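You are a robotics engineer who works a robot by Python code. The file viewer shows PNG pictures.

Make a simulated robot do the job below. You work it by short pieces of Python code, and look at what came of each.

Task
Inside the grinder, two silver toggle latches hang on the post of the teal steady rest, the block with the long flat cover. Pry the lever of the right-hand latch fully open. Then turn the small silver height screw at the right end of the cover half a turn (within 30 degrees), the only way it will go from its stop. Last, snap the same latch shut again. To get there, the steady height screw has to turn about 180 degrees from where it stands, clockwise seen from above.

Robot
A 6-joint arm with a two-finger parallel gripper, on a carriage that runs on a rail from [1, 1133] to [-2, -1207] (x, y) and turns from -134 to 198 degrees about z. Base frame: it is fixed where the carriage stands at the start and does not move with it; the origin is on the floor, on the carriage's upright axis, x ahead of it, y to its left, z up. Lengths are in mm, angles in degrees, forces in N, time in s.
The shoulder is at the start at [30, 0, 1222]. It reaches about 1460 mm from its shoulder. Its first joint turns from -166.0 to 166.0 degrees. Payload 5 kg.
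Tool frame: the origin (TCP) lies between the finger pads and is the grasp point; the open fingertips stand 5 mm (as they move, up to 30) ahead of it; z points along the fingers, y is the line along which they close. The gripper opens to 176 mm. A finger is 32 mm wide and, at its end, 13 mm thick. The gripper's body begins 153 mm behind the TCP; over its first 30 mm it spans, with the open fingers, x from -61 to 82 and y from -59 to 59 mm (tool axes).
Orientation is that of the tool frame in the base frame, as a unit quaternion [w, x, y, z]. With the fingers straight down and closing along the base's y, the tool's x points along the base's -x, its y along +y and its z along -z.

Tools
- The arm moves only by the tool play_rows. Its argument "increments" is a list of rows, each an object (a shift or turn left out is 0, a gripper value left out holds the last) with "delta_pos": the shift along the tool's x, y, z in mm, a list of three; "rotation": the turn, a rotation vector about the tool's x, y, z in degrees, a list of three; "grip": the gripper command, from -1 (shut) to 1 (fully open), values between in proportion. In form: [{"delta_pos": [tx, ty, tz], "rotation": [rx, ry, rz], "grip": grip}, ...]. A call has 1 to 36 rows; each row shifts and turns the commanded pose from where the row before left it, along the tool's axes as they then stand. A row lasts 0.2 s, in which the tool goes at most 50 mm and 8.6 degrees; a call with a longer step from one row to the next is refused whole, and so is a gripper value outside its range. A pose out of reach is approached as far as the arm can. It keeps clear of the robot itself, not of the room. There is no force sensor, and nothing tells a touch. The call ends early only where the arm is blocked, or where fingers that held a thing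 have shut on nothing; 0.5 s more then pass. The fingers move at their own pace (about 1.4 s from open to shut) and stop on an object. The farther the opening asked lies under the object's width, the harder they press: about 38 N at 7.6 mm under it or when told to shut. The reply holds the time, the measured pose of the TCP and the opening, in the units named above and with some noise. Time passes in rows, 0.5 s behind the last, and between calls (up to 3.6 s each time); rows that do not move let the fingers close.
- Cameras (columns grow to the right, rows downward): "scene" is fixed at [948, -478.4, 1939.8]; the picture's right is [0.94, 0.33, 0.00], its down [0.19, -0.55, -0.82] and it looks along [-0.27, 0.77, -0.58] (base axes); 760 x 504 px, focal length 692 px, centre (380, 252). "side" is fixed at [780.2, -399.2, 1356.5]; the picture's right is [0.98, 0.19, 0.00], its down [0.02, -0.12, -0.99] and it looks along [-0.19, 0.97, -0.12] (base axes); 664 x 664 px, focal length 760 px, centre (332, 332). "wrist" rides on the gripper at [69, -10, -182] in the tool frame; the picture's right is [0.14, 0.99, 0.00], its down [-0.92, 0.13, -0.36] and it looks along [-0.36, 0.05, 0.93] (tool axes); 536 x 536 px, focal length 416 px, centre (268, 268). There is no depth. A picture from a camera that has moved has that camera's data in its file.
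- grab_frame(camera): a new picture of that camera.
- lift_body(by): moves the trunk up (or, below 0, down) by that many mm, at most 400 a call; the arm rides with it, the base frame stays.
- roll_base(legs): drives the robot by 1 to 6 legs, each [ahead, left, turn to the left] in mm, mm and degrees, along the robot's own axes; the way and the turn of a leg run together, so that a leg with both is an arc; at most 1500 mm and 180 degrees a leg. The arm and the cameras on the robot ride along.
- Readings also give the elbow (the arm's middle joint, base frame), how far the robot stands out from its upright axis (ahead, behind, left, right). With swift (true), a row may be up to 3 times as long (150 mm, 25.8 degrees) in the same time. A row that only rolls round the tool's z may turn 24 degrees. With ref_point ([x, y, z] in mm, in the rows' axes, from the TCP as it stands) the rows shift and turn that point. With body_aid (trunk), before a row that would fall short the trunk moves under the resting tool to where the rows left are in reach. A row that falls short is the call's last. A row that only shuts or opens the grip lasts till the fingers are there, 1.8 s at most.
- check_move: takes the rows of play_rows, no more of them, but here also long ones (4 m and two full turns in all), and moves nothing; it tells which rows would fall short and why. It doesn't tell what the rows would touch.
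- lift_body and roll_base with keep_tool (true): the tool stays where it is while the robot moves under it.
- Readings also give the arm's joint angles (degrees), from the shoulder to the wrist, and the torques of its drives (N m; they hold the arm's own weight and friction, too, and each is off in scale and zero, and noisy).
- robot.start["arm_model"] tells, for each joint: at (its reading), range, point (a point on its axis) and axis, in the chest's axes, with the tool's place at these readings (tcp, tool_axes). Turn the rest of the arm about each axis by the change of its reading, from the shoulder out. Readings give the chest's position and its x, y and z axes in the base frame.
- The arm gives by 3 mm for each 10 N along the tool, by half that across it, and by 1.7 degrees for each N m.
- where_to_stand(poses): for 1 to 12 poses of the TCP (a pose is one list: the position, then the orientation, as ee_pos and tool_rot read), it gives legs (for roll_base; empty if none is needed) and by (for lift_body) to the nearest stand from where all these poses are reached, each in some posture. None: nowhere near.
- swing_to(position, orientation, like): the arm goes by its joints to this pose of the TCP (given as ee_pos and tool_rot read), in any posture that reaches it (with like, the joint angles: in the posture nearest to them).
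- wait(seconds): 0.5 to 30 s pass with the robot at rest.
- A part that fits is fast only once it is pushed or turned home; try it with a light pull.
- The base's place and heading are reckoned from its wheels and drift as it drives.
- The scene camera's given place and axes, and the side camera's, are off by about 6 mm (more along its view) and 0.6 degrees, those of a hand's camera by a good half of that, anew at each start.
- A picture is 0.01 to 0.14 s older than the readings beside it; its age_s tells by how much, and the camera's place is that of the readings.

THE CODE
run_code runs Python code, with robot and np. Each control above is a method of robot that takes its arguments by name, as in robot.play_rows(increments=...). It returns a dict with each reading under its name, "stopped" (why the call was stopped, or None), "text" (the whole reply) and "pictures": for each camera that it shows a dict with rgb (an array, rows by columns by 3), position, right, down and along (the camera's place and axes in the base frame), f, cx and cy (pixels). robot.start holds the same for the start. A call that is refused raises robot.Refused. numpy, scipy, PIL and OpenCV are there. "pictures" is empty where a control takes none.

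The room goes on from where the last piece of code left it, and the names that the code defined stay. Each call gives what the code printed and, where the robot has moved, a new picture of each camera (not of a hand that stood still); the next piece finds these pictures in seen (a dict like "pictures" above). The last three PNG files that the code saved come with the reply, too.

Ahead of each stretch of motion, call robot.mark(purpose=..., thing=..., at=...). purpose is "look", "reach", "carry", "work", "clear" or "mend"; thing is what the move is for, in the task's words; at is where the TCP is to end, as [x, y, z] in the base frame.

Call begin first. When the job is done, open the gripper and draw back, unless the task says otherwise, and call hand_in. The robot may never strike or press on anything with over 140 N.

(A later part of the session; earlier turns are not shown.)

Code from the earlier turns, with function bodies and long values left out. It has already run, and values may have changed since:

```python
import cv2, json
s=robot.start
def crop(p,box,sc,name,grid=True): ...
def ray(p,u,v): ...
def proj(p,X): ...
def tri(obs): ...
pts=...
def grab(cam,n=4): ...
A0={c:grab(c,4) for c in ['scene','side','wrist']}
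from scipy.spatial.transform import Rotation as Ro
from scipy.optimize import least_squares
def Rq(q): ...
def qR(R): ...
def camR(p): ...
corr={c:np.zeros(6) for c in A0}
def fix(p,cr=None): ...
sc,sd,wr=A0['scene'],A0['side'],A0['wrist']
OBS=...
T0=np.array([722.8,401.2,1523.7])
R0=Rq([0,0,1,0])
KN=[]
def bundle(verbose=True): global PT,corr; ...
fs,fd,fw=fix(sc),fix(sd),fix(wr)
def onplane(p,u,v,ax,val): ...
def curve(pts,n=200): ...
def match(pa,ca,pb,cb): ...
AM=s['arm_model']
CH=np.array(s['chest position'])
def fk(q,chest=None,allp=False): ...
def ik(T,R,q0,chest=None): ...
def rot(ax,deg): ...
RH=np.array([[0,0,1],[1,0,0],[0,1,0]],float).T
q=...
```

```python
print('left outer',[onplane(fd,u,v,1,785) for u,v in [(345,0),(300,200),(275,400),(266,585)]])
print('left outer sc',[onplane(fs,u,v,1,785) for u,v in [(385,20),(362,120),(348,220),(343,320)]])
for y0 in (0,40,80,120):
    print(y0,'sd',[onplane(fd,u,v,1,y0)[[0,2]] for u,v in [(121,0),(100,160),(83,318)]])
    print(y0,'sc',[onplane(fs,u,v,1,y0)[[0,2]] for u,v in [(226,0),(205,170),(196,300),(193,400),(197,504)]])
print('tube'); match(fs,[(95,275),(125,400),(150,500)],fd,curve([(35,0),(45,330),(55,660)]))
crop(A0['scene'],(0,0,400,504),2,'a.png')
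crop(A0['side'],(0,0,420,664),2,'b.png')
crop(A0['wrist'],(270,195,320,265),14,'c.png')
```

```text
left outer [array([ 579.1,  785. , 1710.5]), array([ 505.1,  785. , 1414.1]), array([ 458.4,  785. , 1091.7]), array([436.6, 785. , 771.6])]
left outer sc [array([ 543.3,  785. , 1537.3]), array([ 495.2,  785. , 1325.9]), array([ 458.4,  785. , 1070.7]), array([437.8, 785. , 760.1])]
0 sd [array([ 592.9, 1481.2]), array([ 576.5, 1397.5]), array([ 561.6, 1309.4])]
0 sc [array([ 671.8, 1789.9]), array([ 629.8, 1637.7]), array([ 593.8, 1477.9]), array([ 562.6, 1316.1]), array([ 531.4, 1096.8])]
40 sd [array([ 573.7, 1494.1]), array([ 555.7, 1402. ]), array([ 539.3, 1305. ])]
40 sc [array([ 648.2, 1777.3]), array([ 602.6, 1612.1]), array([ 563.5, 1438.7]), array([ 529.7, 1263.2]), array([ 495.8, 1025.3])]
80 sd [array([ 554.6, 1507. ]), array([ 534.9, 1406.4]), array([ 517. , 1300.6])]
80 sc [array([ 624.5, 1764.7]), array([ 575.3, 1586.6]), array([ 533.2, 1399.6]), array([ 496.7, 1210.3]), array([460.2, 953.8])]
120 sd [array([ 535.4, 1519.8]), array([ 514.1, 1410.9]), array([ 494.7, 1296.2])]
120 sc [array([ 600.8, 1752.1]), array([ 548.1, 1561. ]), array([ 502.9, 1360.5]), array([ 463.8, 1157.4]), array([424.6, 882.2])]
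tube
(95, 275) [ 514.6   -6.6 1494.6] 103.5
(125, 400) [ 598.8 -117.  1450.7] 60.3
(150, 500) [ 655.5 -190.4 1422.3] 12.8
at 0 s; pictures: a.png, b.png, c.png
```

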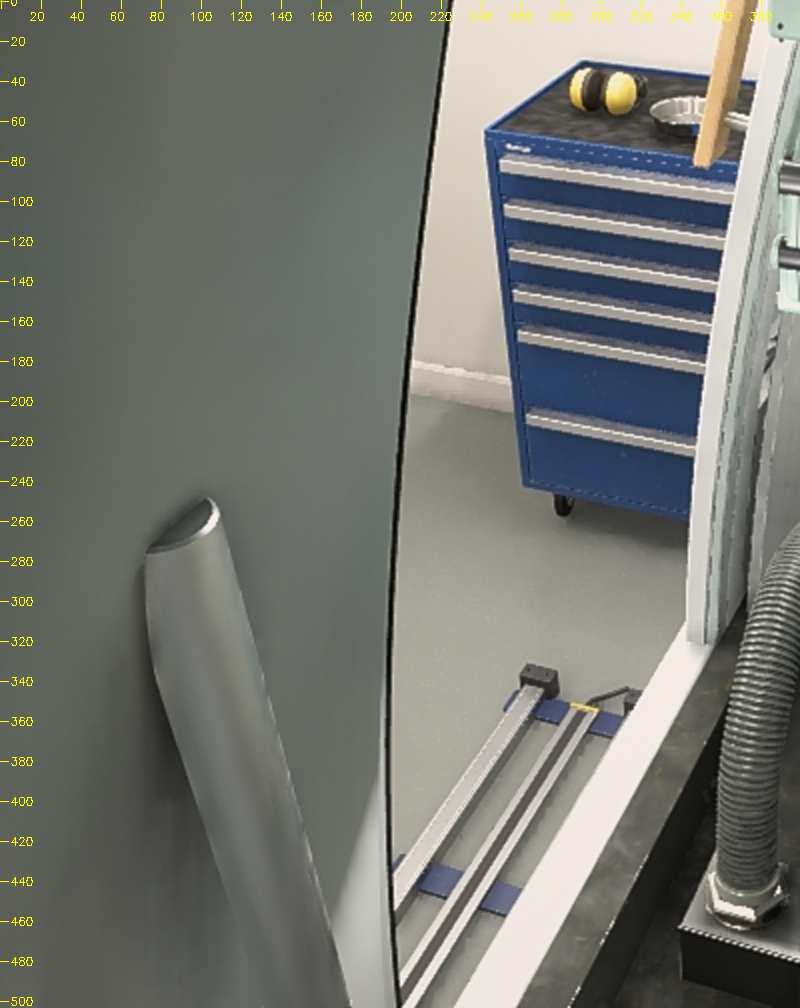

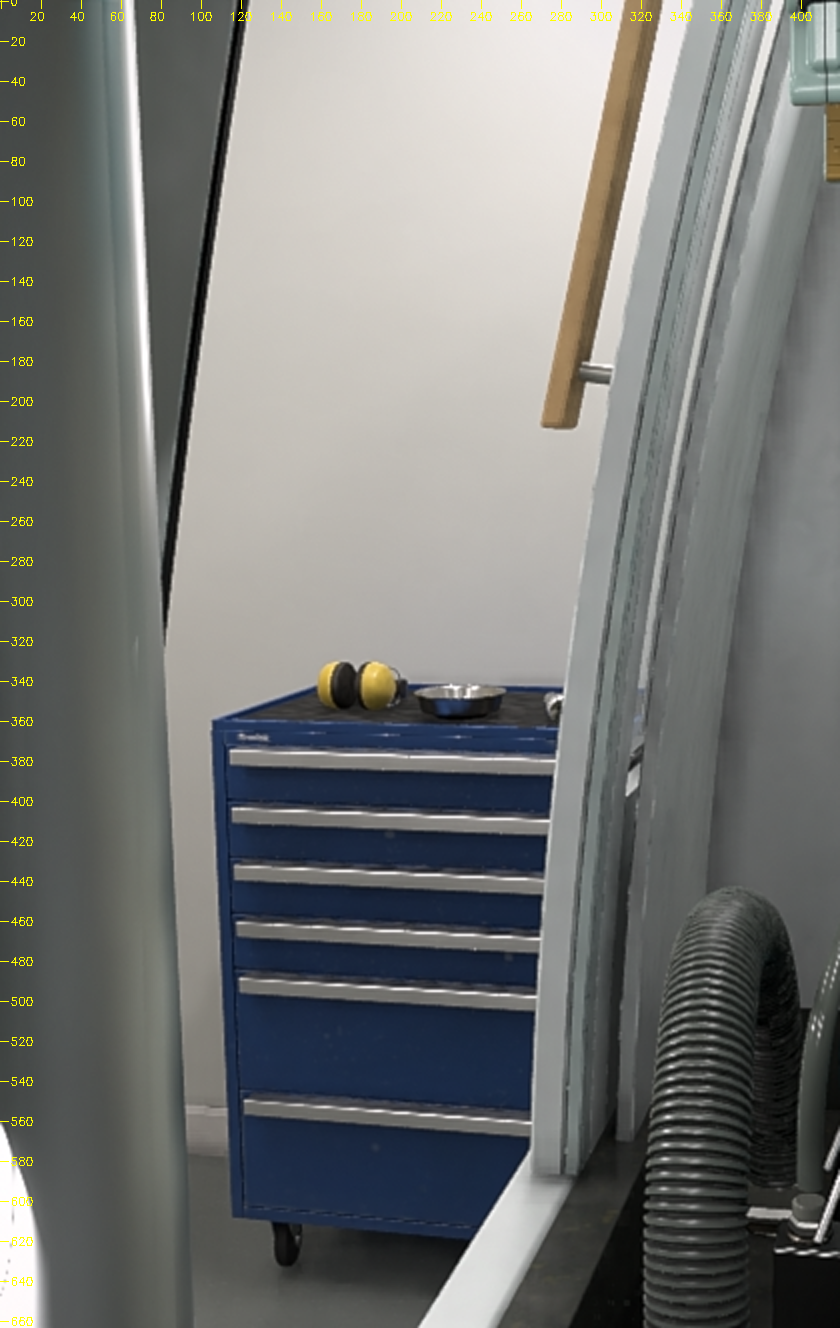

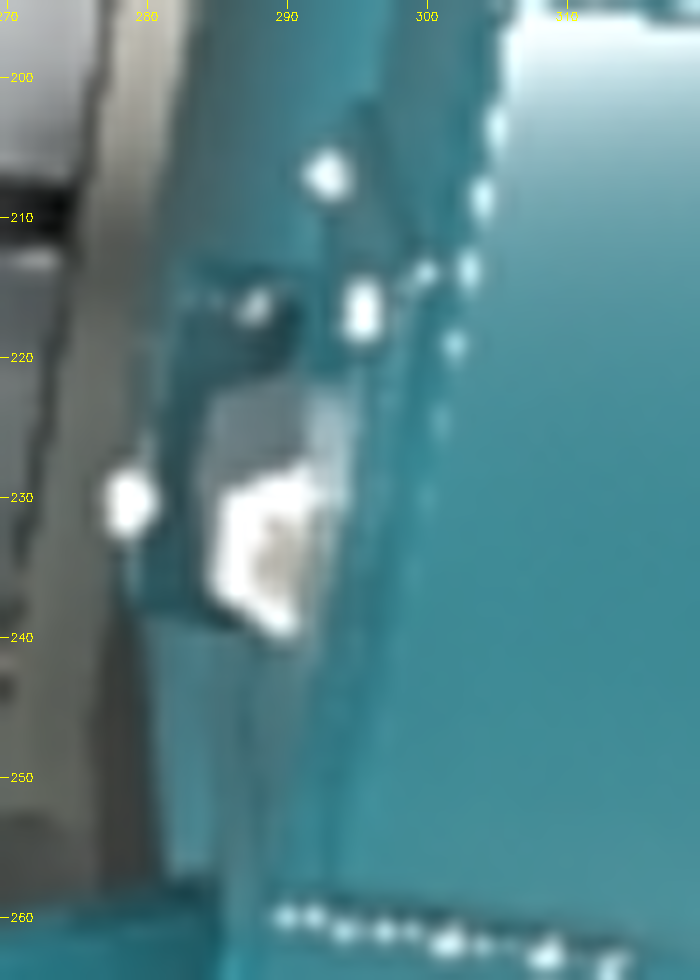

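```python
def show(r):
    print('t',r.get('time_s'),'stopped',r['stopped'],'pos',r['ee_pos'],'rot',r['tool_rot'],'w',r['grip_width'],'\n q',r['joint angles'],'tq',r['joint torques'],'elbow',r['elbow'],'base',r['robot x, y, heading'],'chest',r['chest position'])
robot.mark(purpose='reach',thing='lever of the right-hand latch',at=[723,401,1524])
r=robot.roll_base(legs=[[0,480,0]],keep_tool=True)
print(r['text']); last=r
```

```text
time_s: 10.1
ee_pos: [721.2, 395.8, 1523.5]
tool_rot: [0.0, 0.003, 1.0, 0.0]
grip_width: 176.0
joint angles: [6.6, 16.2, 0.0, 76.5, 0.0, 87.4, -6.6]
joint torques: [-0.12, -49.85, 0.43, -19.34, -0.07, -0.5, 0.31]
elbow: [252.5, 451.4, 1833.8]
trunk travel left (down, up): [-189.0, 161.0]
robot x, y, heading: [-1.0, 478.0, -0.7]
stands out: [782.0, 247.0, 884.0, 1917.0]
chest position: [1.1, 480.2, 1221.9]
chest axes: [[1.0, -0.0077, 0.0001], [0.0077, 1.0, -0.0001], [-0.0001, 0.0001, 1.0]]
at 10 s; pictures: scene, wrist, side
```

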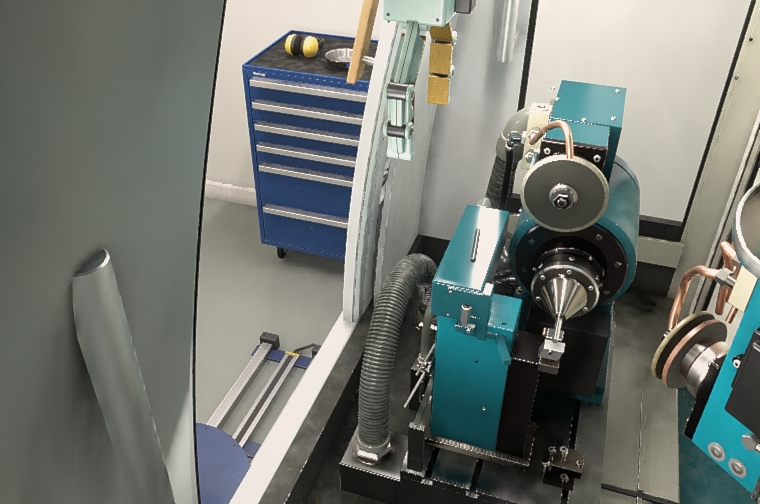

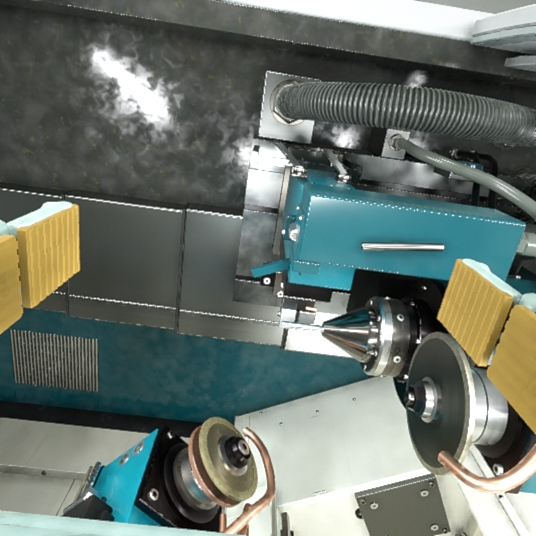

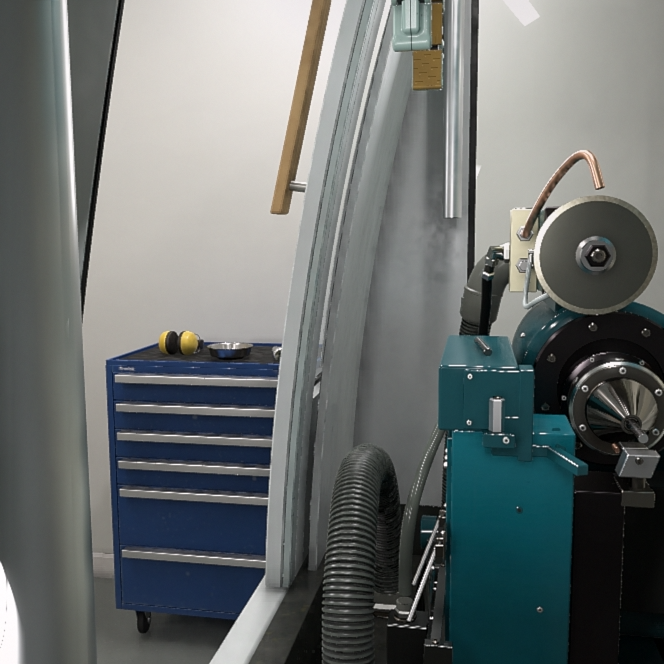

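```python
from scipy.interpolate import CubicSpline
from scipy.spatial.transform import Slerp
CH=np.array(last['chest position'])
def pose(r): return np.array(r['ee_pos'],float),Rq(r['tool_rot'])
def gv(w): return float(np.clip(2*w/176-1,-1,1))
def rows_of(T,R,poses,grips=None):
    rows=[]
    for i,(t,r_) in enumerate(poses):
        row={'delta_pos':[float(x) for x in R.T@(t-T)],'rotation':[float(x) for x in np.degrees(Ro.from_matrix(R.T@r_).as_rotvec())]}
        if grips is not None and grips[i] is not None: row['grip']=gv(grips[i])
        rows.append(row);T,R=t,r_
    return rows
def line(T,R,T2,R2,step=35,astep=7,ease=True):
    T2=np.array(T2,float); ang=np.degrees(Ro.from_matrix(R.T@R2).magnitude())
    n=max(1,int(np.ceil(max(np.linalg.norm(T2-T)/step,ang/astep))))
    w=np.ones(n)
    if ease and n>=3: w=np.r_[0.5,np.ones(n-1),0.5]
    ss=np.cumsum(w)/w.sum(); sl=Slerp([0,1],Ro.from_matrix([R,R2]))
    return [(T+(T2-T)*x,sl(min(x,1)).as_matrix()) for x in ss]
def RL(a,b): return rot('y',a)@rot('x',-b)@RH
def grabn(cam,n=4):
    p=grab(cam,n);p['name']=cam;return p
A1={c:grabn(c,3) for c in ['scene','side','wrist']}; POSE1=pose(last)
T,R=pose(last)
W1=(np.array([740,350,1185.]),RL(14,55)); W2=(np.array([738,352,992.]),RL(23,30))
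path=line(T,R,*W1)+line(*W1,*W2)
q=last['joint angles']
for t,r_ in path:
    q,c=ik(t,r_,q);print(t.round(),q.round(),fk(q,allp=True)[2][[3,5]].round().tolist())
print(robot.check_move(increments=rows_of(T,R,path))['text'])
```

```text
[ 722.  394. 1512.] [ 7. 17.  0. 77.  0. 88. -4.] [[261.0, 451.0, 1831.0], [729.0, 391.0, 1845.0]]
[ 723.  391. 1490.] [ 8. 18.  0. 77.  1. 88.  1.] [[276.0, 446.0, 1824.0], [744.0, 380.0, 1822.0]]
[ 724.  388. 1467.] [ 9. 20.  0. 78.  3. 89.  6.] [[292.0, 440.0, 1817.0], [759.0, 367.0, 1798.0]]
[ 726.  385. 1445.] [10. 22.  0. 78.  4. 89. 11.] [[307.0, 433.0, 1810.0], [772.0, 353.0, 1773.0]]
[ 727.  382. 1422.] [11. 23.  0. 79.  6. 89. 16.] [[322.0, 425.0, 1802.0], [784.0, 338.0, 1747.0]]
[ 728.  379. 1399.] [12. 25.  0. 80.  7. 89. 21.] [[337.0, 417.0, 1793.0], [794.0, 323.0, 1721.0]]
[ 729.  376. 1377.] [13. 26.  0. 80.  9. 89. 26.] [[350.0, 408.0, 1785.0], [803.0, 306.0, 1694.0]]
[ 731.  373. 1354.] [14. 28.  0. 81. 11. 88. 30.] [[363.0, 398.0, 1776.0], [810.0, 289.0, 1666.0]]
[ 732.  370. 1332.] [15. 29.  0. 82. 13. 88. 35.] [[376.0, 388.0, 1767.0], [815.0, 271.0, 1638.0]]
[ 733.  367. 1309.] [16. 31.  0. 83. 15. 87. 39.] [[387.0, 377.0, 1757.0], [819.0, 253.0, 1610.0]]
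[ 734.  364. 1287.] [17. 32.  0. 84. 17. 86. 43.] [[398.0, 366.0, 1748.0], [821.0, 235.0, 1581.0]]
[ 736.  361. 1264.] [18. 34.  0. 85. 19. 85. 47.] [[408.0, 355.0, 1738.0], [820.0, 217.0, 1552.0]]
[ 737.  358. 1241.] [20. 35.  0. 86. 21. 84. 51.] [[417.0, 343.0, 1728.0], [819.0, 200.0, 1523.0]]
[ 738.  355. 1219.] [21. 36.  0. 87. 24. 83. 55.] [[426.0, 331.0, 1718.0], [815.0, 183.0, 1494.0]]
[ 739.  352. 1196.] [22. 38.  0. 89. 26. 81. 59.] [[433.0, 318.0, 1707.0], [809.0, 167.0, 1464.0]]
[ 740.  350. 1185.] [23. 38.  0. 89. 27. 80. 60.] [[437.0, 312.0, 1702.0], [806.0, 159.0, 1450.0]]
[ 740.  350. 1169.] [23. 40.  0. 90. 29. 80. 59.] [[447.0, 303.0, 1691.0], [807.0, 149.0, 1426.0]]
[ 740.  350. 1137.] [24. 43.  0. 90. 32. 81. 58.] [[466.0, 285.0, 1665.0], [808.0, 131.0, 1378.0]]
[ 739.  351. 1105.] [25. 46.  0. 90. 34. 82. 56.] [[485.0, 266.0, 1637.0], [809.0, 114.0, 1328.0]]
[ 739.  351. 1072.] [26. 50.  0. 90. 37. 83. 54.] [[503.0, 248.0, 1605.0], [808.0, 98.0, 1277.0]]
[ 738.  352. 1040.] [27. 54.  0. 89. 39. 84. 53.] [[520.0, 230.0, 1571.0], [807.0, 83.0, 1225.0]]
[ 738.  352. 1008.] [28. 57.  0. 88. 41. 85. 51.] [[536.0, 212.0, 1534.0], [804.0, 70.0, 1172.0]]
[738. 352. 992.] [28. 59.  0. 87. 42. 86. 51.] [[543.0, 204.0, 1514.0], [803.0, 64.0, 1145.0]]
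every row is in reach
at 10 s; pictures: scene, wrist, side
```

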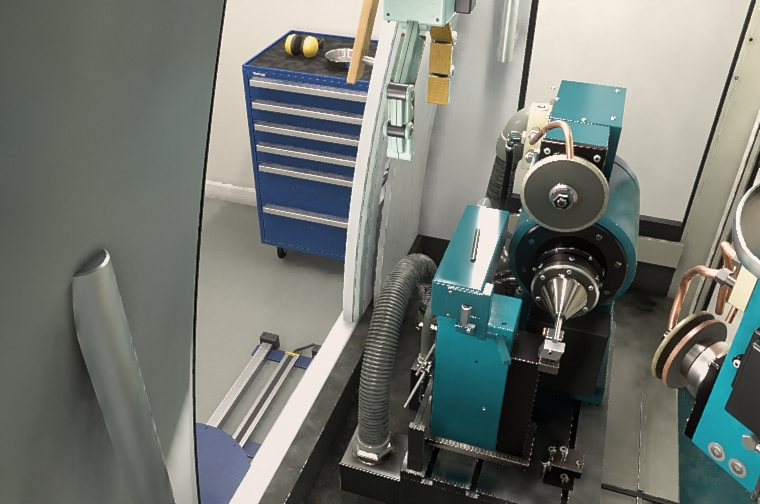

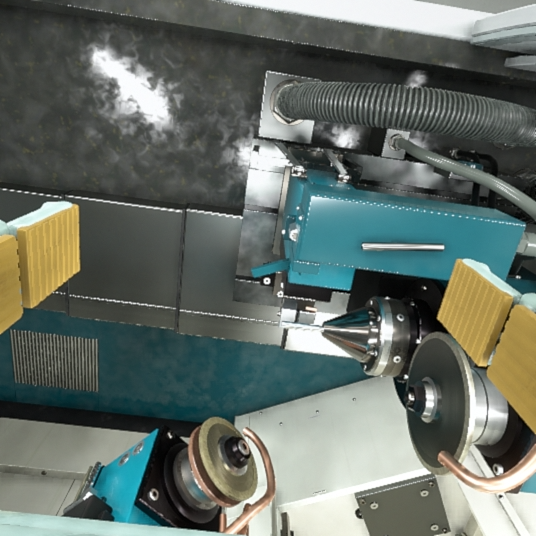

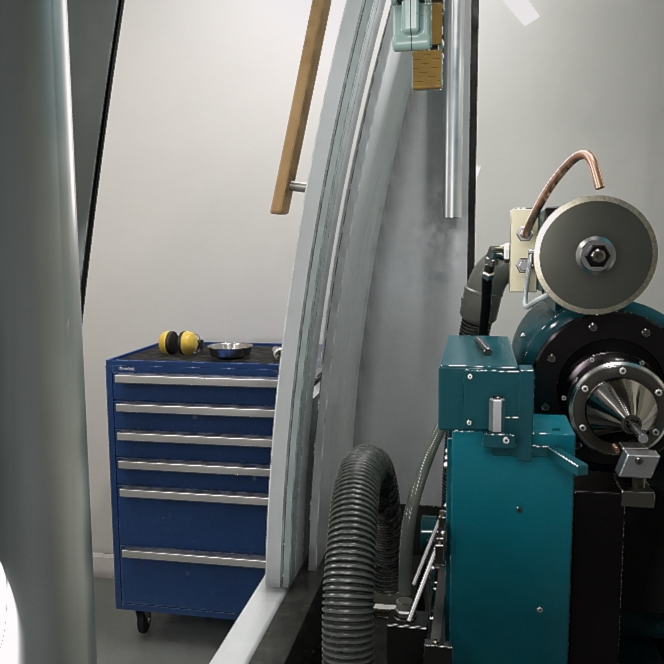

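```python
CMD=[T.copy(),R.copy()]
LOG=[]
def play(poses,grips=None,quiet=False,**kw):
    global last
    rows=rows_of(CMD[0],CMD[1],poses,grips)
    r=robot.play_rows(increments=rows,**kw); last=r
    CMD[0],CMD[1]=np.array(poses[-1][0],float),poses[-1][1]
    t,R_=pose(r); LOG.append((CMD[0].copy(),CMD[1].copy(),{k:v for k,v in r.items() if k!='pictures'}))
    if not quiet: show(r)
    print(' err',(t-CMD[0]).round(1),np.degrees(Ro.from_matrix(R_@CMD[1].T).as_rotvec()).round(2),'stopped',r['stopped'])
    return r
robot.mark(purpose='reach',thing='lever of the right-hand latch',at=[738,352,992])
p1=line(T,R,*W1)
play(p1,[16]+[None]*(len(p1)-1))
A2={c:grabn(c,4) for c in ['scene','side','wrist']}; POSE2=pose(last)
crop(A2['wrist'],(0,0,536,536),2,'a.png')
```

```text
t 13.8 stopped None pos [738.6, 348.7, 1184.6] rot [-0.295, 0.695, 0.643, 0.127] w 15.9 
 q [22.1, 38.7, 0.0, 89.0, 27.4, 80.7, 60.4] tq [-0.56, -67.51, 0.86, -15.73, 1.16, 1.32, 0.05] elbow [439.2, 309.5, 1701.1] base [-1.0, 478.1, -0.7] chest [0.8, 480.3, 1221.9]
 err [-1.4 -1.3 -0.4] [0.02 0.29 0.07] stopped None
at 14 s; pictures: scene, wrist, side, a.png
```

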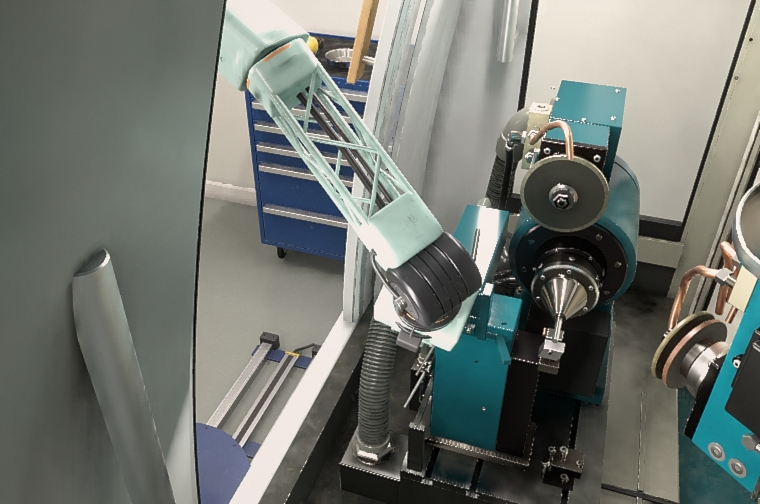

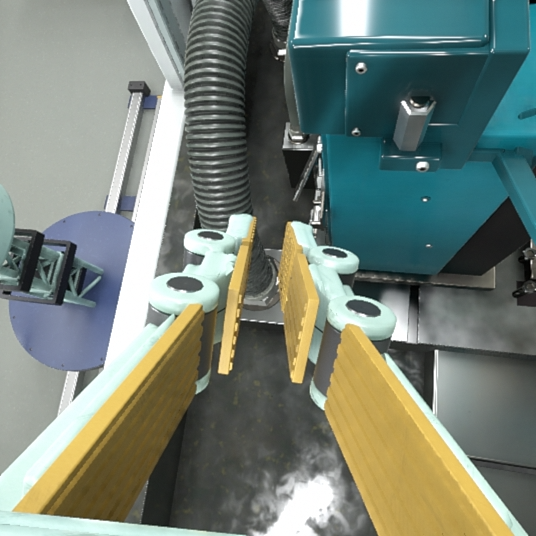

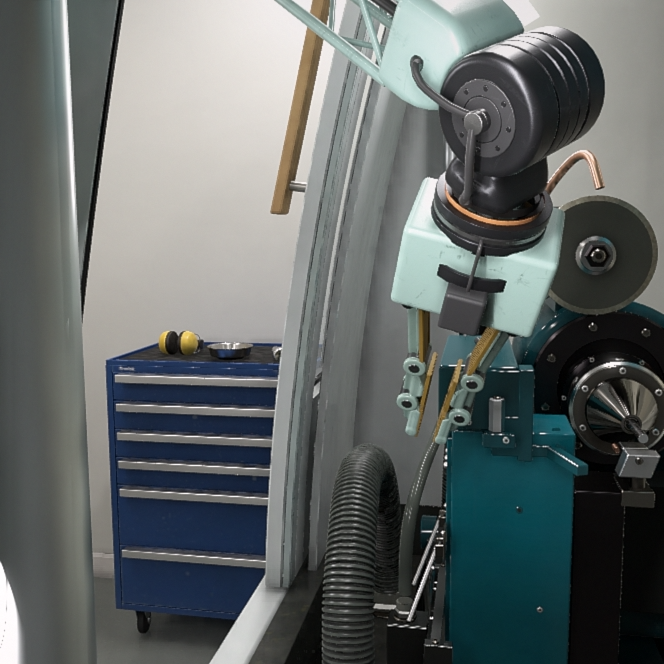

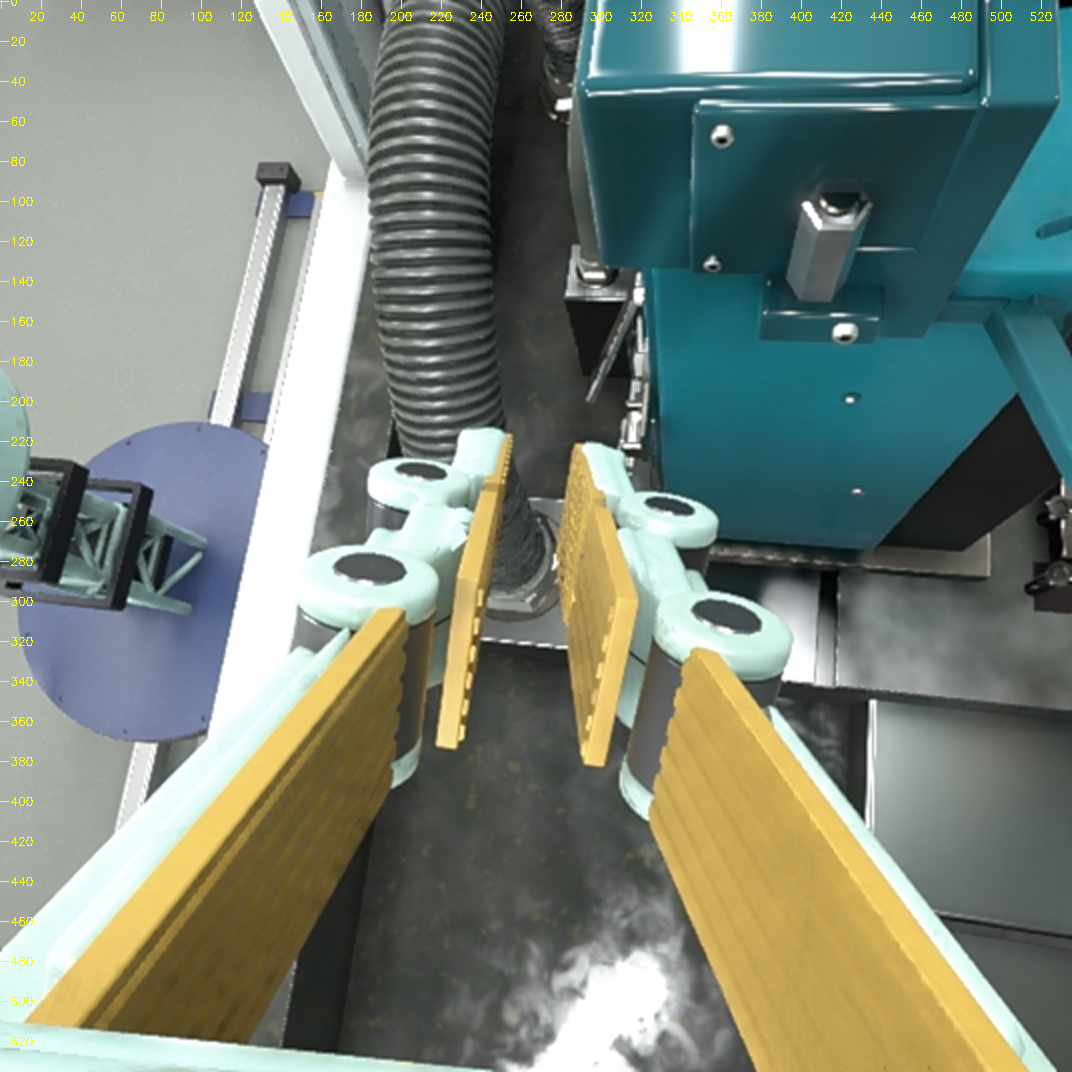

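```python
crop(A2['wrist'],(340,40,480,180),8,'a.png')
crop(A2['side'],(380,290,520,460),6,'b.png')
crop(A2['wrist'],(175,130,365,290),6,'c.png')
```

```text
at 14 s; pictures: a.png, b.png, c.png
```

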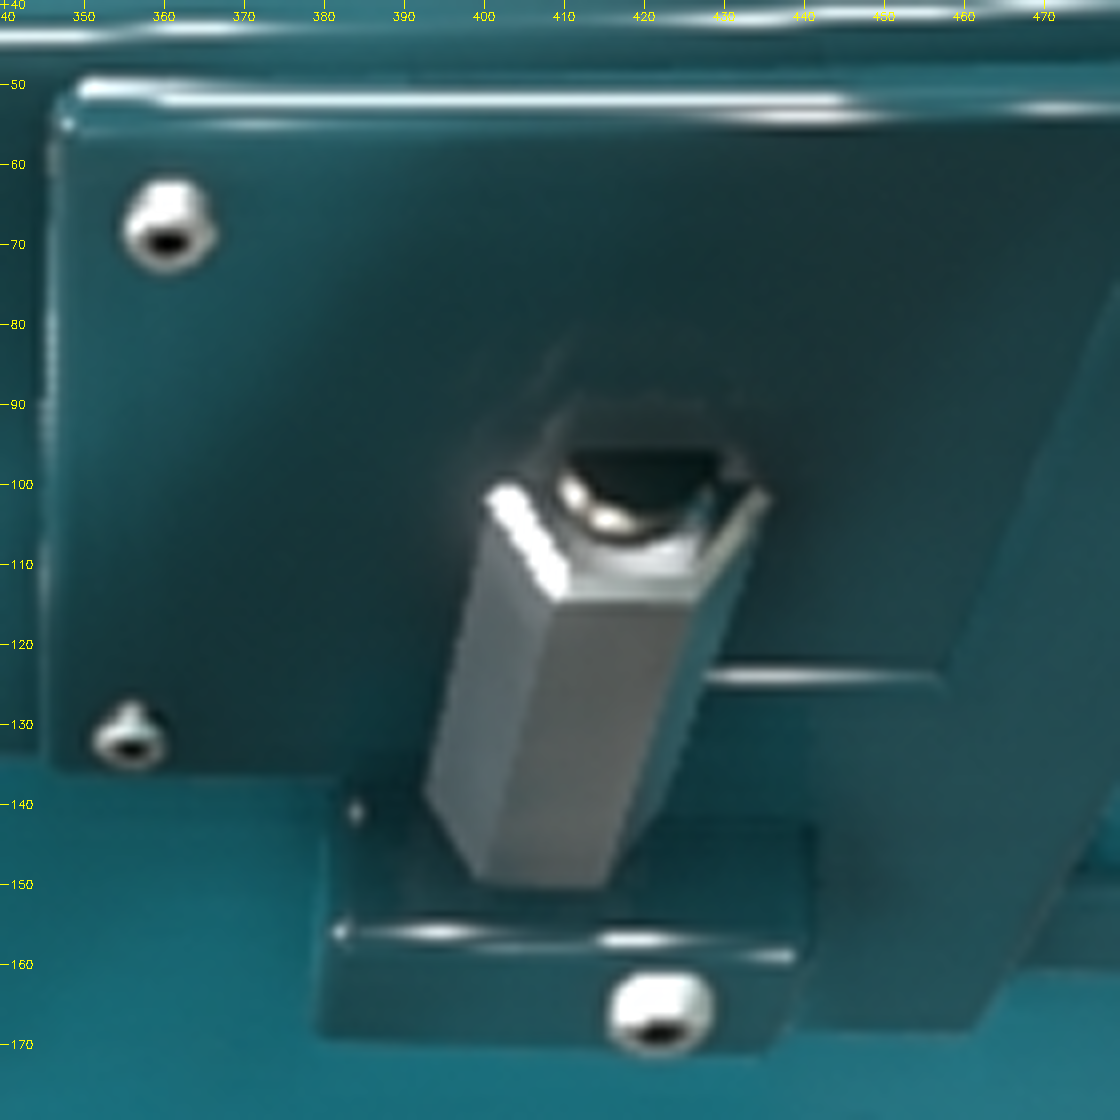

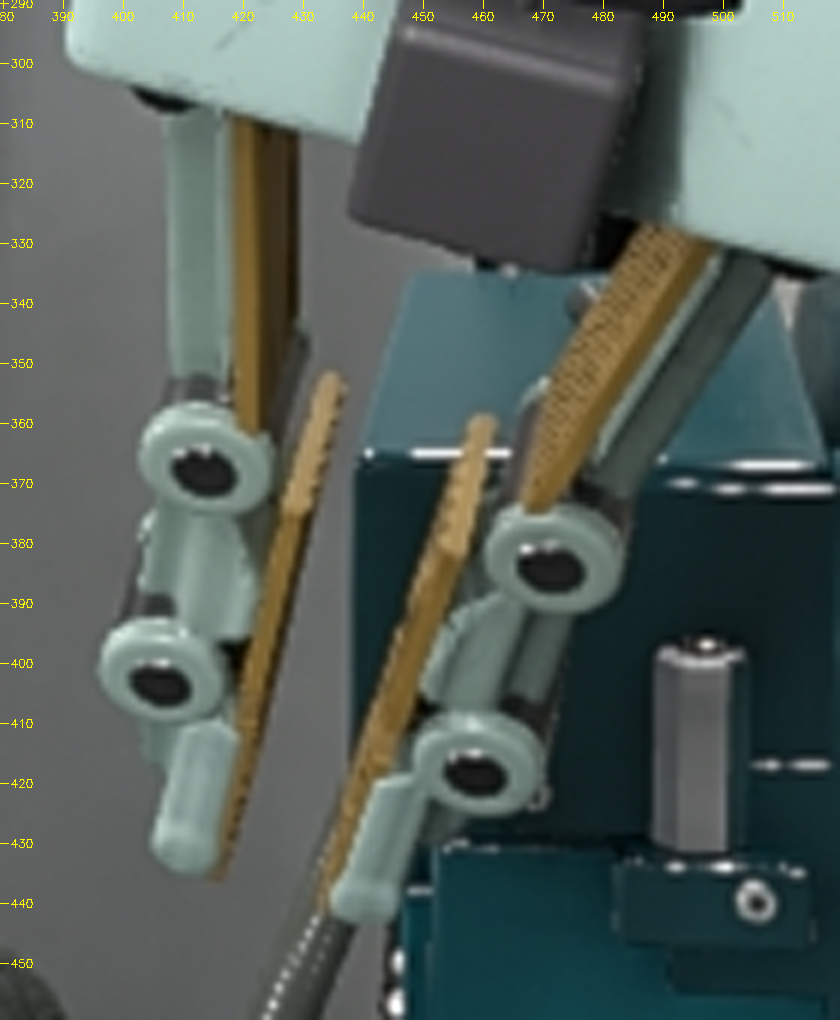

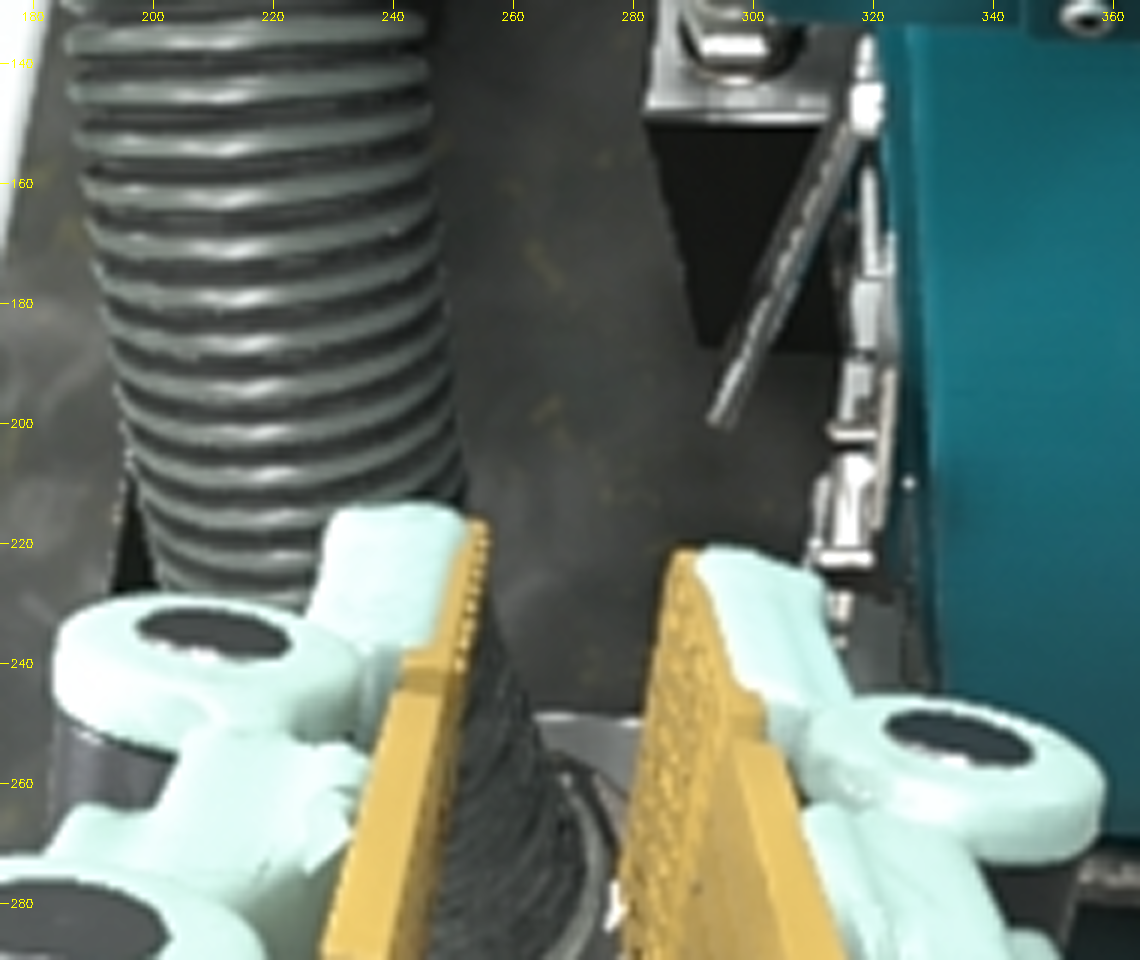

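```python
def track(pa,pb,uv,win=15):
    g=lambda p:cv2.cvtColor(p['rgb'],cv2.COLOR_RGB2GRAY)
    o,_,_=cv2.calcOpticalFlowPyrLK(g(pa),g(pb),np.float32([uv]),None,winSize=(win,win),maxLevel=2);return [float(x) for x in o[0]]
for k in OBS:
    OBS[k]=[(A1['wrist'],*track(wr,A1['wrist'],(u,v))) if p is wr else (p,u,v) for p,u,v in OBS[k]]
KN2=[]
for p,u,v,X in KN:
    t=R0.T@(X-T0); pn=A1[p['name']]; KN2.append((pn,*(track(p,pn,(u,v),11) if p['name']!='wrist' else (u,v)),POSE1[0]+POSE1[1]@t))
KN=KN2
w2,s2=A2['wrist'],A2['side']
OBS['bolt1'].append((w2,360.5,69.3));OBS['bolt2'].append((w2,355.7,132.6));OBS['bolt3'].append((w2,422,168))
OBS['lever L tip'].append((w2,294.5,200))
OBS['hole1']=[(w2,424.5,198.5),(sd,519,509.5),(sc,476,361)]
OBS['hole2']=[(w2,428,245),(sd,539,609),(sc,483.5,408.3)]
OBS['s_flt']=[(w2,408.5,114.5),(sd,493,401)];OBS['s_frt']=[(w2,426.5,115),(sd,501,401)]
OBS['s_flb']=[(w2,399,149.5),(sd,492.5,431.5)];OBS['s_frb']=[(w2,415,150.5),(sd,500.7,431.5)]
OBS['brk_fl_b']=[(w2,379.5,169),(sd,482.5,447)];OBS['brk_fr_b']=[(w2,435.5,171),(sd,514.5,447.5)]
OBS['latchR front bar']=[(w2,314.5,222),(sd,439,545)]
OBS['tipL']=[(w2,255.5,216),(s2,417,436)]
OBS['tipR']=[(w2,286.5,221.3),(s2,432,441)]
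for k in ['tipL','tipR']: del OBS[k]
bundle()
fw2,fs2=fix(w2),fix(s2)
for t in [(16,-8,30),(16,8,30),(-16,-8,30),(-16,8,30),(16,-8,25),(16,8,25),(-16,-8,25),(-16,8,25)]:
    X=POSE2[0]+POSE2[1]@np.array(t); print(t,proj(fw2,X).round(1),proj(fs2,X).round(1))
zt=PT['s_flt'][2]
print('top',[onplane(fw2,u,v,2,zt) for u,v in [(400,101.5),(435.7,101.5)]],[onplane(fw2,u,v,2,zt+2) for u,v in [(410,96),(430,96)]])
print('bot',[onplane(fw2,u,v,2,PT['s_flb'][2]) for u,v in [(392.5,139),(422,140)]])
```

```text
scene [ 5.23 -2.9   8.21 -0.09  0.73  0.08]
side [ 3.08  2.68  1.78 -0.01 -0.08  0.5 ]
wrist [ 0.19 -2.45  3.65  0.02  0.16 -0.3 ]
screwtop [ 803.8  442.5 1177.9] [[-0.2, 0.5], [0.0, -0.2], [0.4, 0.2]]
cover corner -x-y [ 741.7  450.2 1211.7] [[-0.2, -0.1], [0.6, -0.0], [0.0, -1.0]]
cover corner +x-y [ 825.2  455.7 1211.4] [[0.5, -1.4], [0.1, 0.2], [-0.6, -1.3]]
rod end [ 794.2  523.5 1218.1] [[0.4, 0.5], [-0.1, -0.3], [0.2, -0.5]]
lever R tip [710.2 412.1 927. ] [[-0.2, 0.1], [-0.1, -0.0], [0.1, 0.7]]
lever L tip [708.5 499.8 928.3] [[0.1, 0.1], [0.1, 0.1], [-1.2, -0.4], [-0.2, -0.9]]
arm tip [ 888.9  395.3 1120. ] [[0.2, -0.6], [-0.2, 0.3], [-0.6, 0.5]]
wheelnut [ 924.1  583.9 1329.5] [[-0.1, 0.8], [0.1, -0.3], [0.4, -0.1]]
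cover far -x [ 742.   714.9 1211.3] [[0.1, 0.2], [-0.5, -0.0], [0.1, 0.7]]
bolt1 [ 773.8  444.2 1201.3] [[0.3, 0.1], [0.1, -0.1], [0.2, 0.2], [-0.3, 0.1]]
bolt2 [ 773.5  444.6 1149.2] [[0.2, 0.1], [-0.0, -0.1], [0.3, 0.1], [-0.2, 0.2]]
bolt3 [ 813.3  431.4 1134. ] [[0.1, 0.6], [-0.0, -0.2], [0.3, 0.6], [-0.3, 0.0]]
hole1 [ 830.4  451.4 1048.8] [[0.4, 0.0], [-0.0, 0.1], [-0.3, -0.2]]
hole2 [855.2 452.7 932.2] [[0.1, 0.2], [0.1, 0.2], [-0.2, -0.7]]
s_flt [ 799.4  438.9 1175. ] [[0.1, 0.0], [-0.1, 0.0]]
s_frt [ 808.   438.4 1175.4] [[-0.0, -0.0], [0.0, -0.0]]
s_flb [ 799.3  439.4 1140.6] [[0.2, 0.0], [-0.2, 0.0]]
s_frb [ 808.2  438.6 1141.1] [[0.1, 0.0], [-0.1, 0.0]]
brk_fl_b [ 789.5  435.5 1123.7] [[-0.5, -0.0], [0.5, -0.0]]
brk_fr_b [ 823.   434.7 1124.8] [[0.2, 0.0], [-0.2, 0.0]]
latchR front bar [ 741.7  443.9 1004.1] [[0.4, 0.0], [-0.2, -0.0]]
[('scene', [-0.3, 0.2]), ('scene', [-0.7, -0.5]), ('side', [0.3, 0.2]), ('side', [-0.5, -0.1]), ('wrist', [-0.7, -1.0]), ('wrist', [0.8, -1.1]), ('wrist', [-0.0, 1.9]), ('wrist', [-0.1, -0.5]), ('side', [0.3, 0.4]), ('scene', [0.3, -0.7])]
(16, -8, 30) [256.2 219.3] [422.6 414. ]
(16, 8, 30) [286.9 223.7] [437.6 418.3]
(-16, -8, 30) [248.2 276.3] [416.1 437.1]
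(-16, 8, 30) [277.4 280.3] [431.5 441.5]
(16, -8, 25) [255.9 221.8] [423.4 410.9]
(16, 8, 25) [287.3 226.3] [438.5 415.2]
(-16, -8, 25) [247.7 279.9] [416.9 434. ]
(-16, 8, 25) [277.6 283.9] [432.4 438.4]
top [array([ 794.9,  446.5, 1175. ]), array([ 812.3,  446.5, 1175. ])] [array([ 799.5,  448.3, 1177. ]), array([ 809.1,  448.2, 1177. ])]
bot [array([ 795.2,  446.3, 1140.6]), array([ 811.9,  445.9, 1140.6])]
at 14 s; pictures: none, as the robot has not moved
```

```python
W2=(np.array([733,362,986.]),RL(21,32))
robot.mark(purpose='reach',thing='lever of the right-hand latch',at=W2[0].tolist())
play(line(*CMD,*W2))
A3={c:grabn(c,4) for c in ['scene','side','wrist']}; POSE3=pose(last)
crop(A3['wrist'],(190,60,370,340),4,'a.png')
crop(A3['scene'],(370,320,490,460),7,'b.png')
```

```text
t 15.7 stopped None pos [734.5, 361.4, 985.2] rot [-0.45, 0.67, 0.545, 0.227] w 15.9 
 q [27.3, 58.4, 0.0, 89.6, 42.2, 83.1, 48.2] tq [-0.32, -80.63, 0.89, -10.74, 1.13, 2.51, 0.23] elbow [540.8, 211.7, 1522.2] base [-1.0, 478.1, -0.7] chest [1.5, 480.1, 1221.9]
 err [ 1.5 -0.6 -0.8] [ 0.23 -0.17 -0.14] stopped None
at 16 s; pictures: scene, wrist, side, a.png, b.png
```

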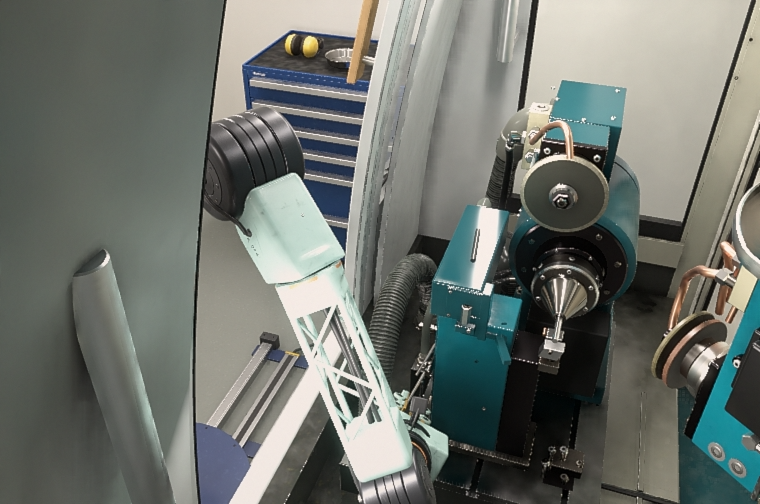

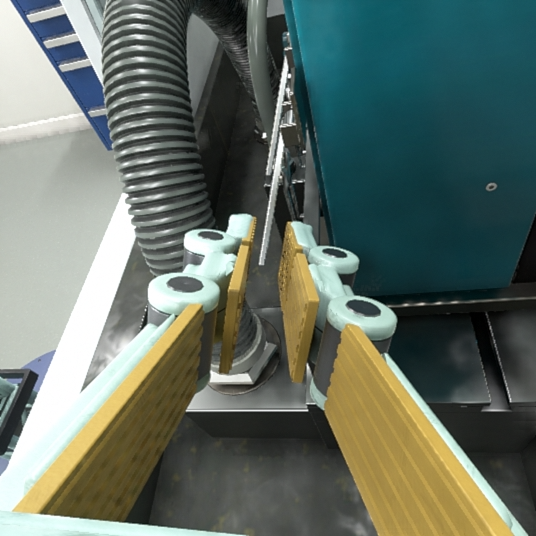

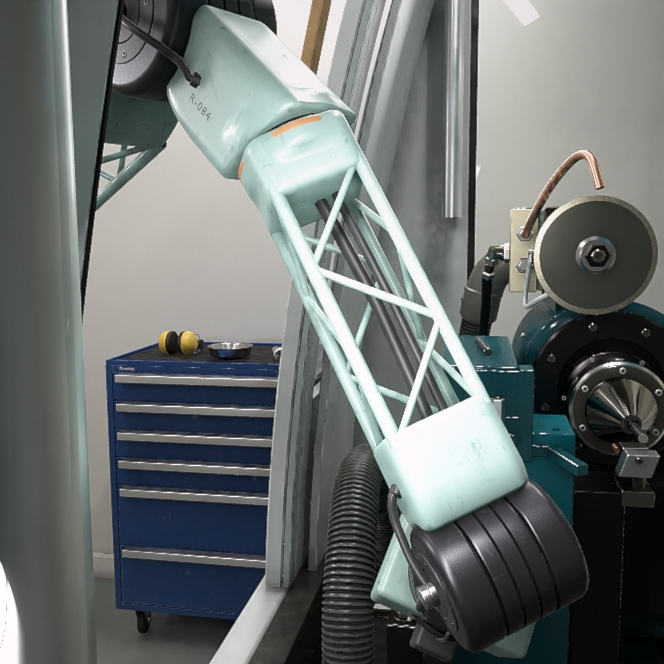

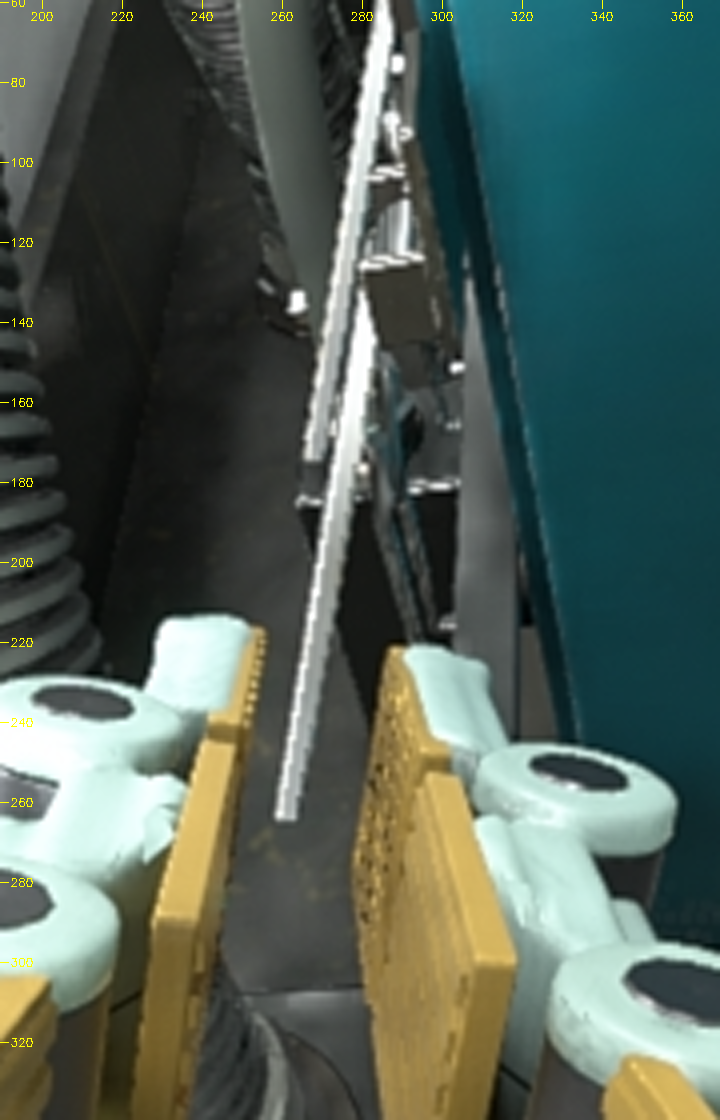

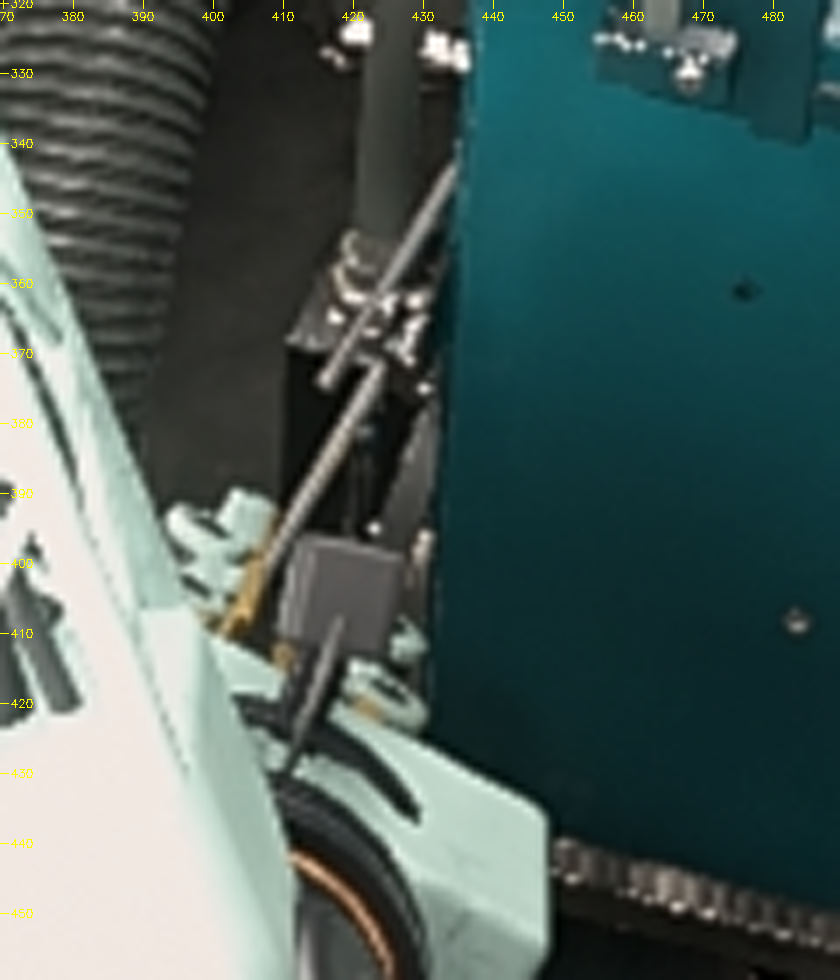

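```python
w3=A3['wrist']
OBS['hole2'].append((w3,491,186.7))
OBS['R tip near']=[(w3,261,264.5),(sd,408.5,621)]
OBS['L tip near']=[(w3,268,174.5),(sd,413.3,585),(w2,294.5,200.5)]
OBS['br tl']=[(w3,279.5,126),(sd,435,545),(w2,309.5,222.5)]
OBS['br tr']=[(w3,295,124),(sd,443,545),(w2,320,222.5)]
OBS['br bl']=[(w3,285,146.5),(sd,435.3,564)]
OBS['br br']=[(w3,299.5,144),(sd,443,564)]
bundle(False);print(corr)
for k in ['hole2','R tip near','L tip near','br tl','br tr','br bl','br br','s_flt','s_frt']: print(k,PT[k].round(1),[list((proj(fix(p),PT[k])-[u,v]).round(1)) for p,u,v in OBS[k]])
fw3=fix(w3);fd=fix(sd);fs=fix(sc);fw1=fix(A1['wrist'])
for u,v,y in [(261,264.5,407),(270.5,200,424),(280.5,145,441)]: print(onplane(fw3,u,v,1,y))
for u,v,y in [(408.5,620,407),(421.5,585,424),(434,552,441)]: print(onplane(fd,u,v,1,y))
print('rail',[onplane(fw3,u,v,2,922) for u,v in [(303,220),(319,220),(305,160)]])
print('rail sd',[onplane(fd,u,v,2,922) for u,v in [(430,636),(441,636),(424,644),(452,647)]])
print('rail sc',[onplane(fs,u,v,2,922) for u,v in [(409,424),(424,428),(414,418),(420,419)]])
H=np.array([742,455,998.])
G=np.array([724.5,402,962.]);RG=RL(21,32)
q=last['joint angles']
for da in range(0,121,15):
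    t=H+rot('y',da)@(G-H);q,c=ik(t,rot('y',da)@RG,q);print(da,t.round(),q.round(),fk(q,allp=True)[2][[3,5]].round().tolist())
crop(w3,(255,70,325,190),9,'a.png')
```

```text
{'scene': array([ 5.64008478, -2.49137284, 11.2448332 , -0.03943138,  0.71590856,
        0.03293635]), 'side': array([ 4.28588196,  3.32913153,  5.57752818,  0.10635049, -0.12516253,
        0.41696431]), 'wrist': array([-0.06181927, -2.71048123,  3.38241122, -0.03106861,  0.19056242,
       -0.38587445])}
hole2 [855.3 450.4 936.8] [[0.9, 1.0], [0.7, 0.1], [-0.1, -0.5], [-1.8, -0.1]]
R tip near [711.2 411.8 928.9] [[-0.5, -0.1], [0.4, 0.2]]
L tip near [709.5 497.2 931.7] [[-1.0, 0.8], [0.6, -0.2], [0.3, -0.6]]
br tl [ 738.4  442.3 1007.3] [[-1.8, 0.4], [0.6, -0.1], [1.6, -0.3]]
br tr [ 747.2  442.5 1007.1] [[-1.1, -0.3], [0.4, 0.5], [0.7, 0.1]]
br bl [734.1 474.6 970.7] [[1.6, 0.3], [-2.0, -0.5]]
br br [743.7 473.6 971.7] [[1.3, 0.2], [-1.6, -0.3]]
s_flt [ 799.   437.8 1176.8] [[0.1, 0.0], [-0.2, 0.0]]
s_frt [ 807.6  437.3 1177.2] [[0.1, 0.0], [-0.1, 0.0]]
[713.5 407.  934.7]
[727.4 424.  972.2]
[737.6 441.  996.3]
[711.2 407.  932.8]
[724.1 424.  966.7]
[736.7 441.  999.2]
rail [array([737. , 454.5, 922. ]), array([748.5, 452.7, 922. ]), array([737. , 521.7, 922. ])]
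rail sd [array([735.7, 396.6, 922. ]), array([747.5, 398.7, 922. ]), array([730.5, 378.8, 922. ]), array([760.1, 378. , 922. ])]
rail sc [array([729.9, 379.2, 922. ]), array([759. , 379.1, 922. ]), array([734.6, 396.2, 922. ]), array([746. , 397.5, 922. ])]
0 [724. 402. 962.] [25. 59.  0. 93. 44. 79. 46.] [[553.0, 232.0, 1521.0], [788.0, 120.0, 1127.0]]
15 [716. 402. 968.] [25. 61.  0. 89. 40. 87. 62.] [[569.0, 234.0, 1494.0], [820.0, 120.0, 1111.0]]
30 [709. 402. 976.] [24. 64.  0. 84. 38. 95. 76.] [[584.0, 235.0, 1463.0], [846.0, 120.0, 1087.0]]
45 [704. 402. 985.] [ 23.  68.   0.  80.  37. 104.  89.] [[598.0, 235.0, 1429.0], [865.0, 120.0, 1057.0]]
60 [702. 402. 995.] [ 23.  71.   0.  77.  38. 112. 102.] [[608.0, 234.0, 1395.0], [876.0, 120.0, 1023.0]]
75 [ 703.  402. 1006.] [ 23.  73.   0.  75.  41. 118. 115.] [[616.0, 231.0, 1364.0], [878.0, 120.0, 987.0]]
90 [ 706.  402. 1016.] [ 23.  76.   0.  74.  45. 124. 129.] [[620.0, 227.0, 1338.0], [871.0, 120.0, 952.0]]
105 [ 712.  402. 1024.] [ 24.  78.   0.  75.  50. 128. 143.] [[621.0, 222.0, 1318.0], [855.0, 120.0, 920.0]]
120 [ 720.  402. 1031.] [ 24.  79.   0.  78.  56. 130. 158.] [[620.0, 215.0, 1306.0], [831.0, 120.0, 894.0]]
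at 16 s; pictures: a.png
```

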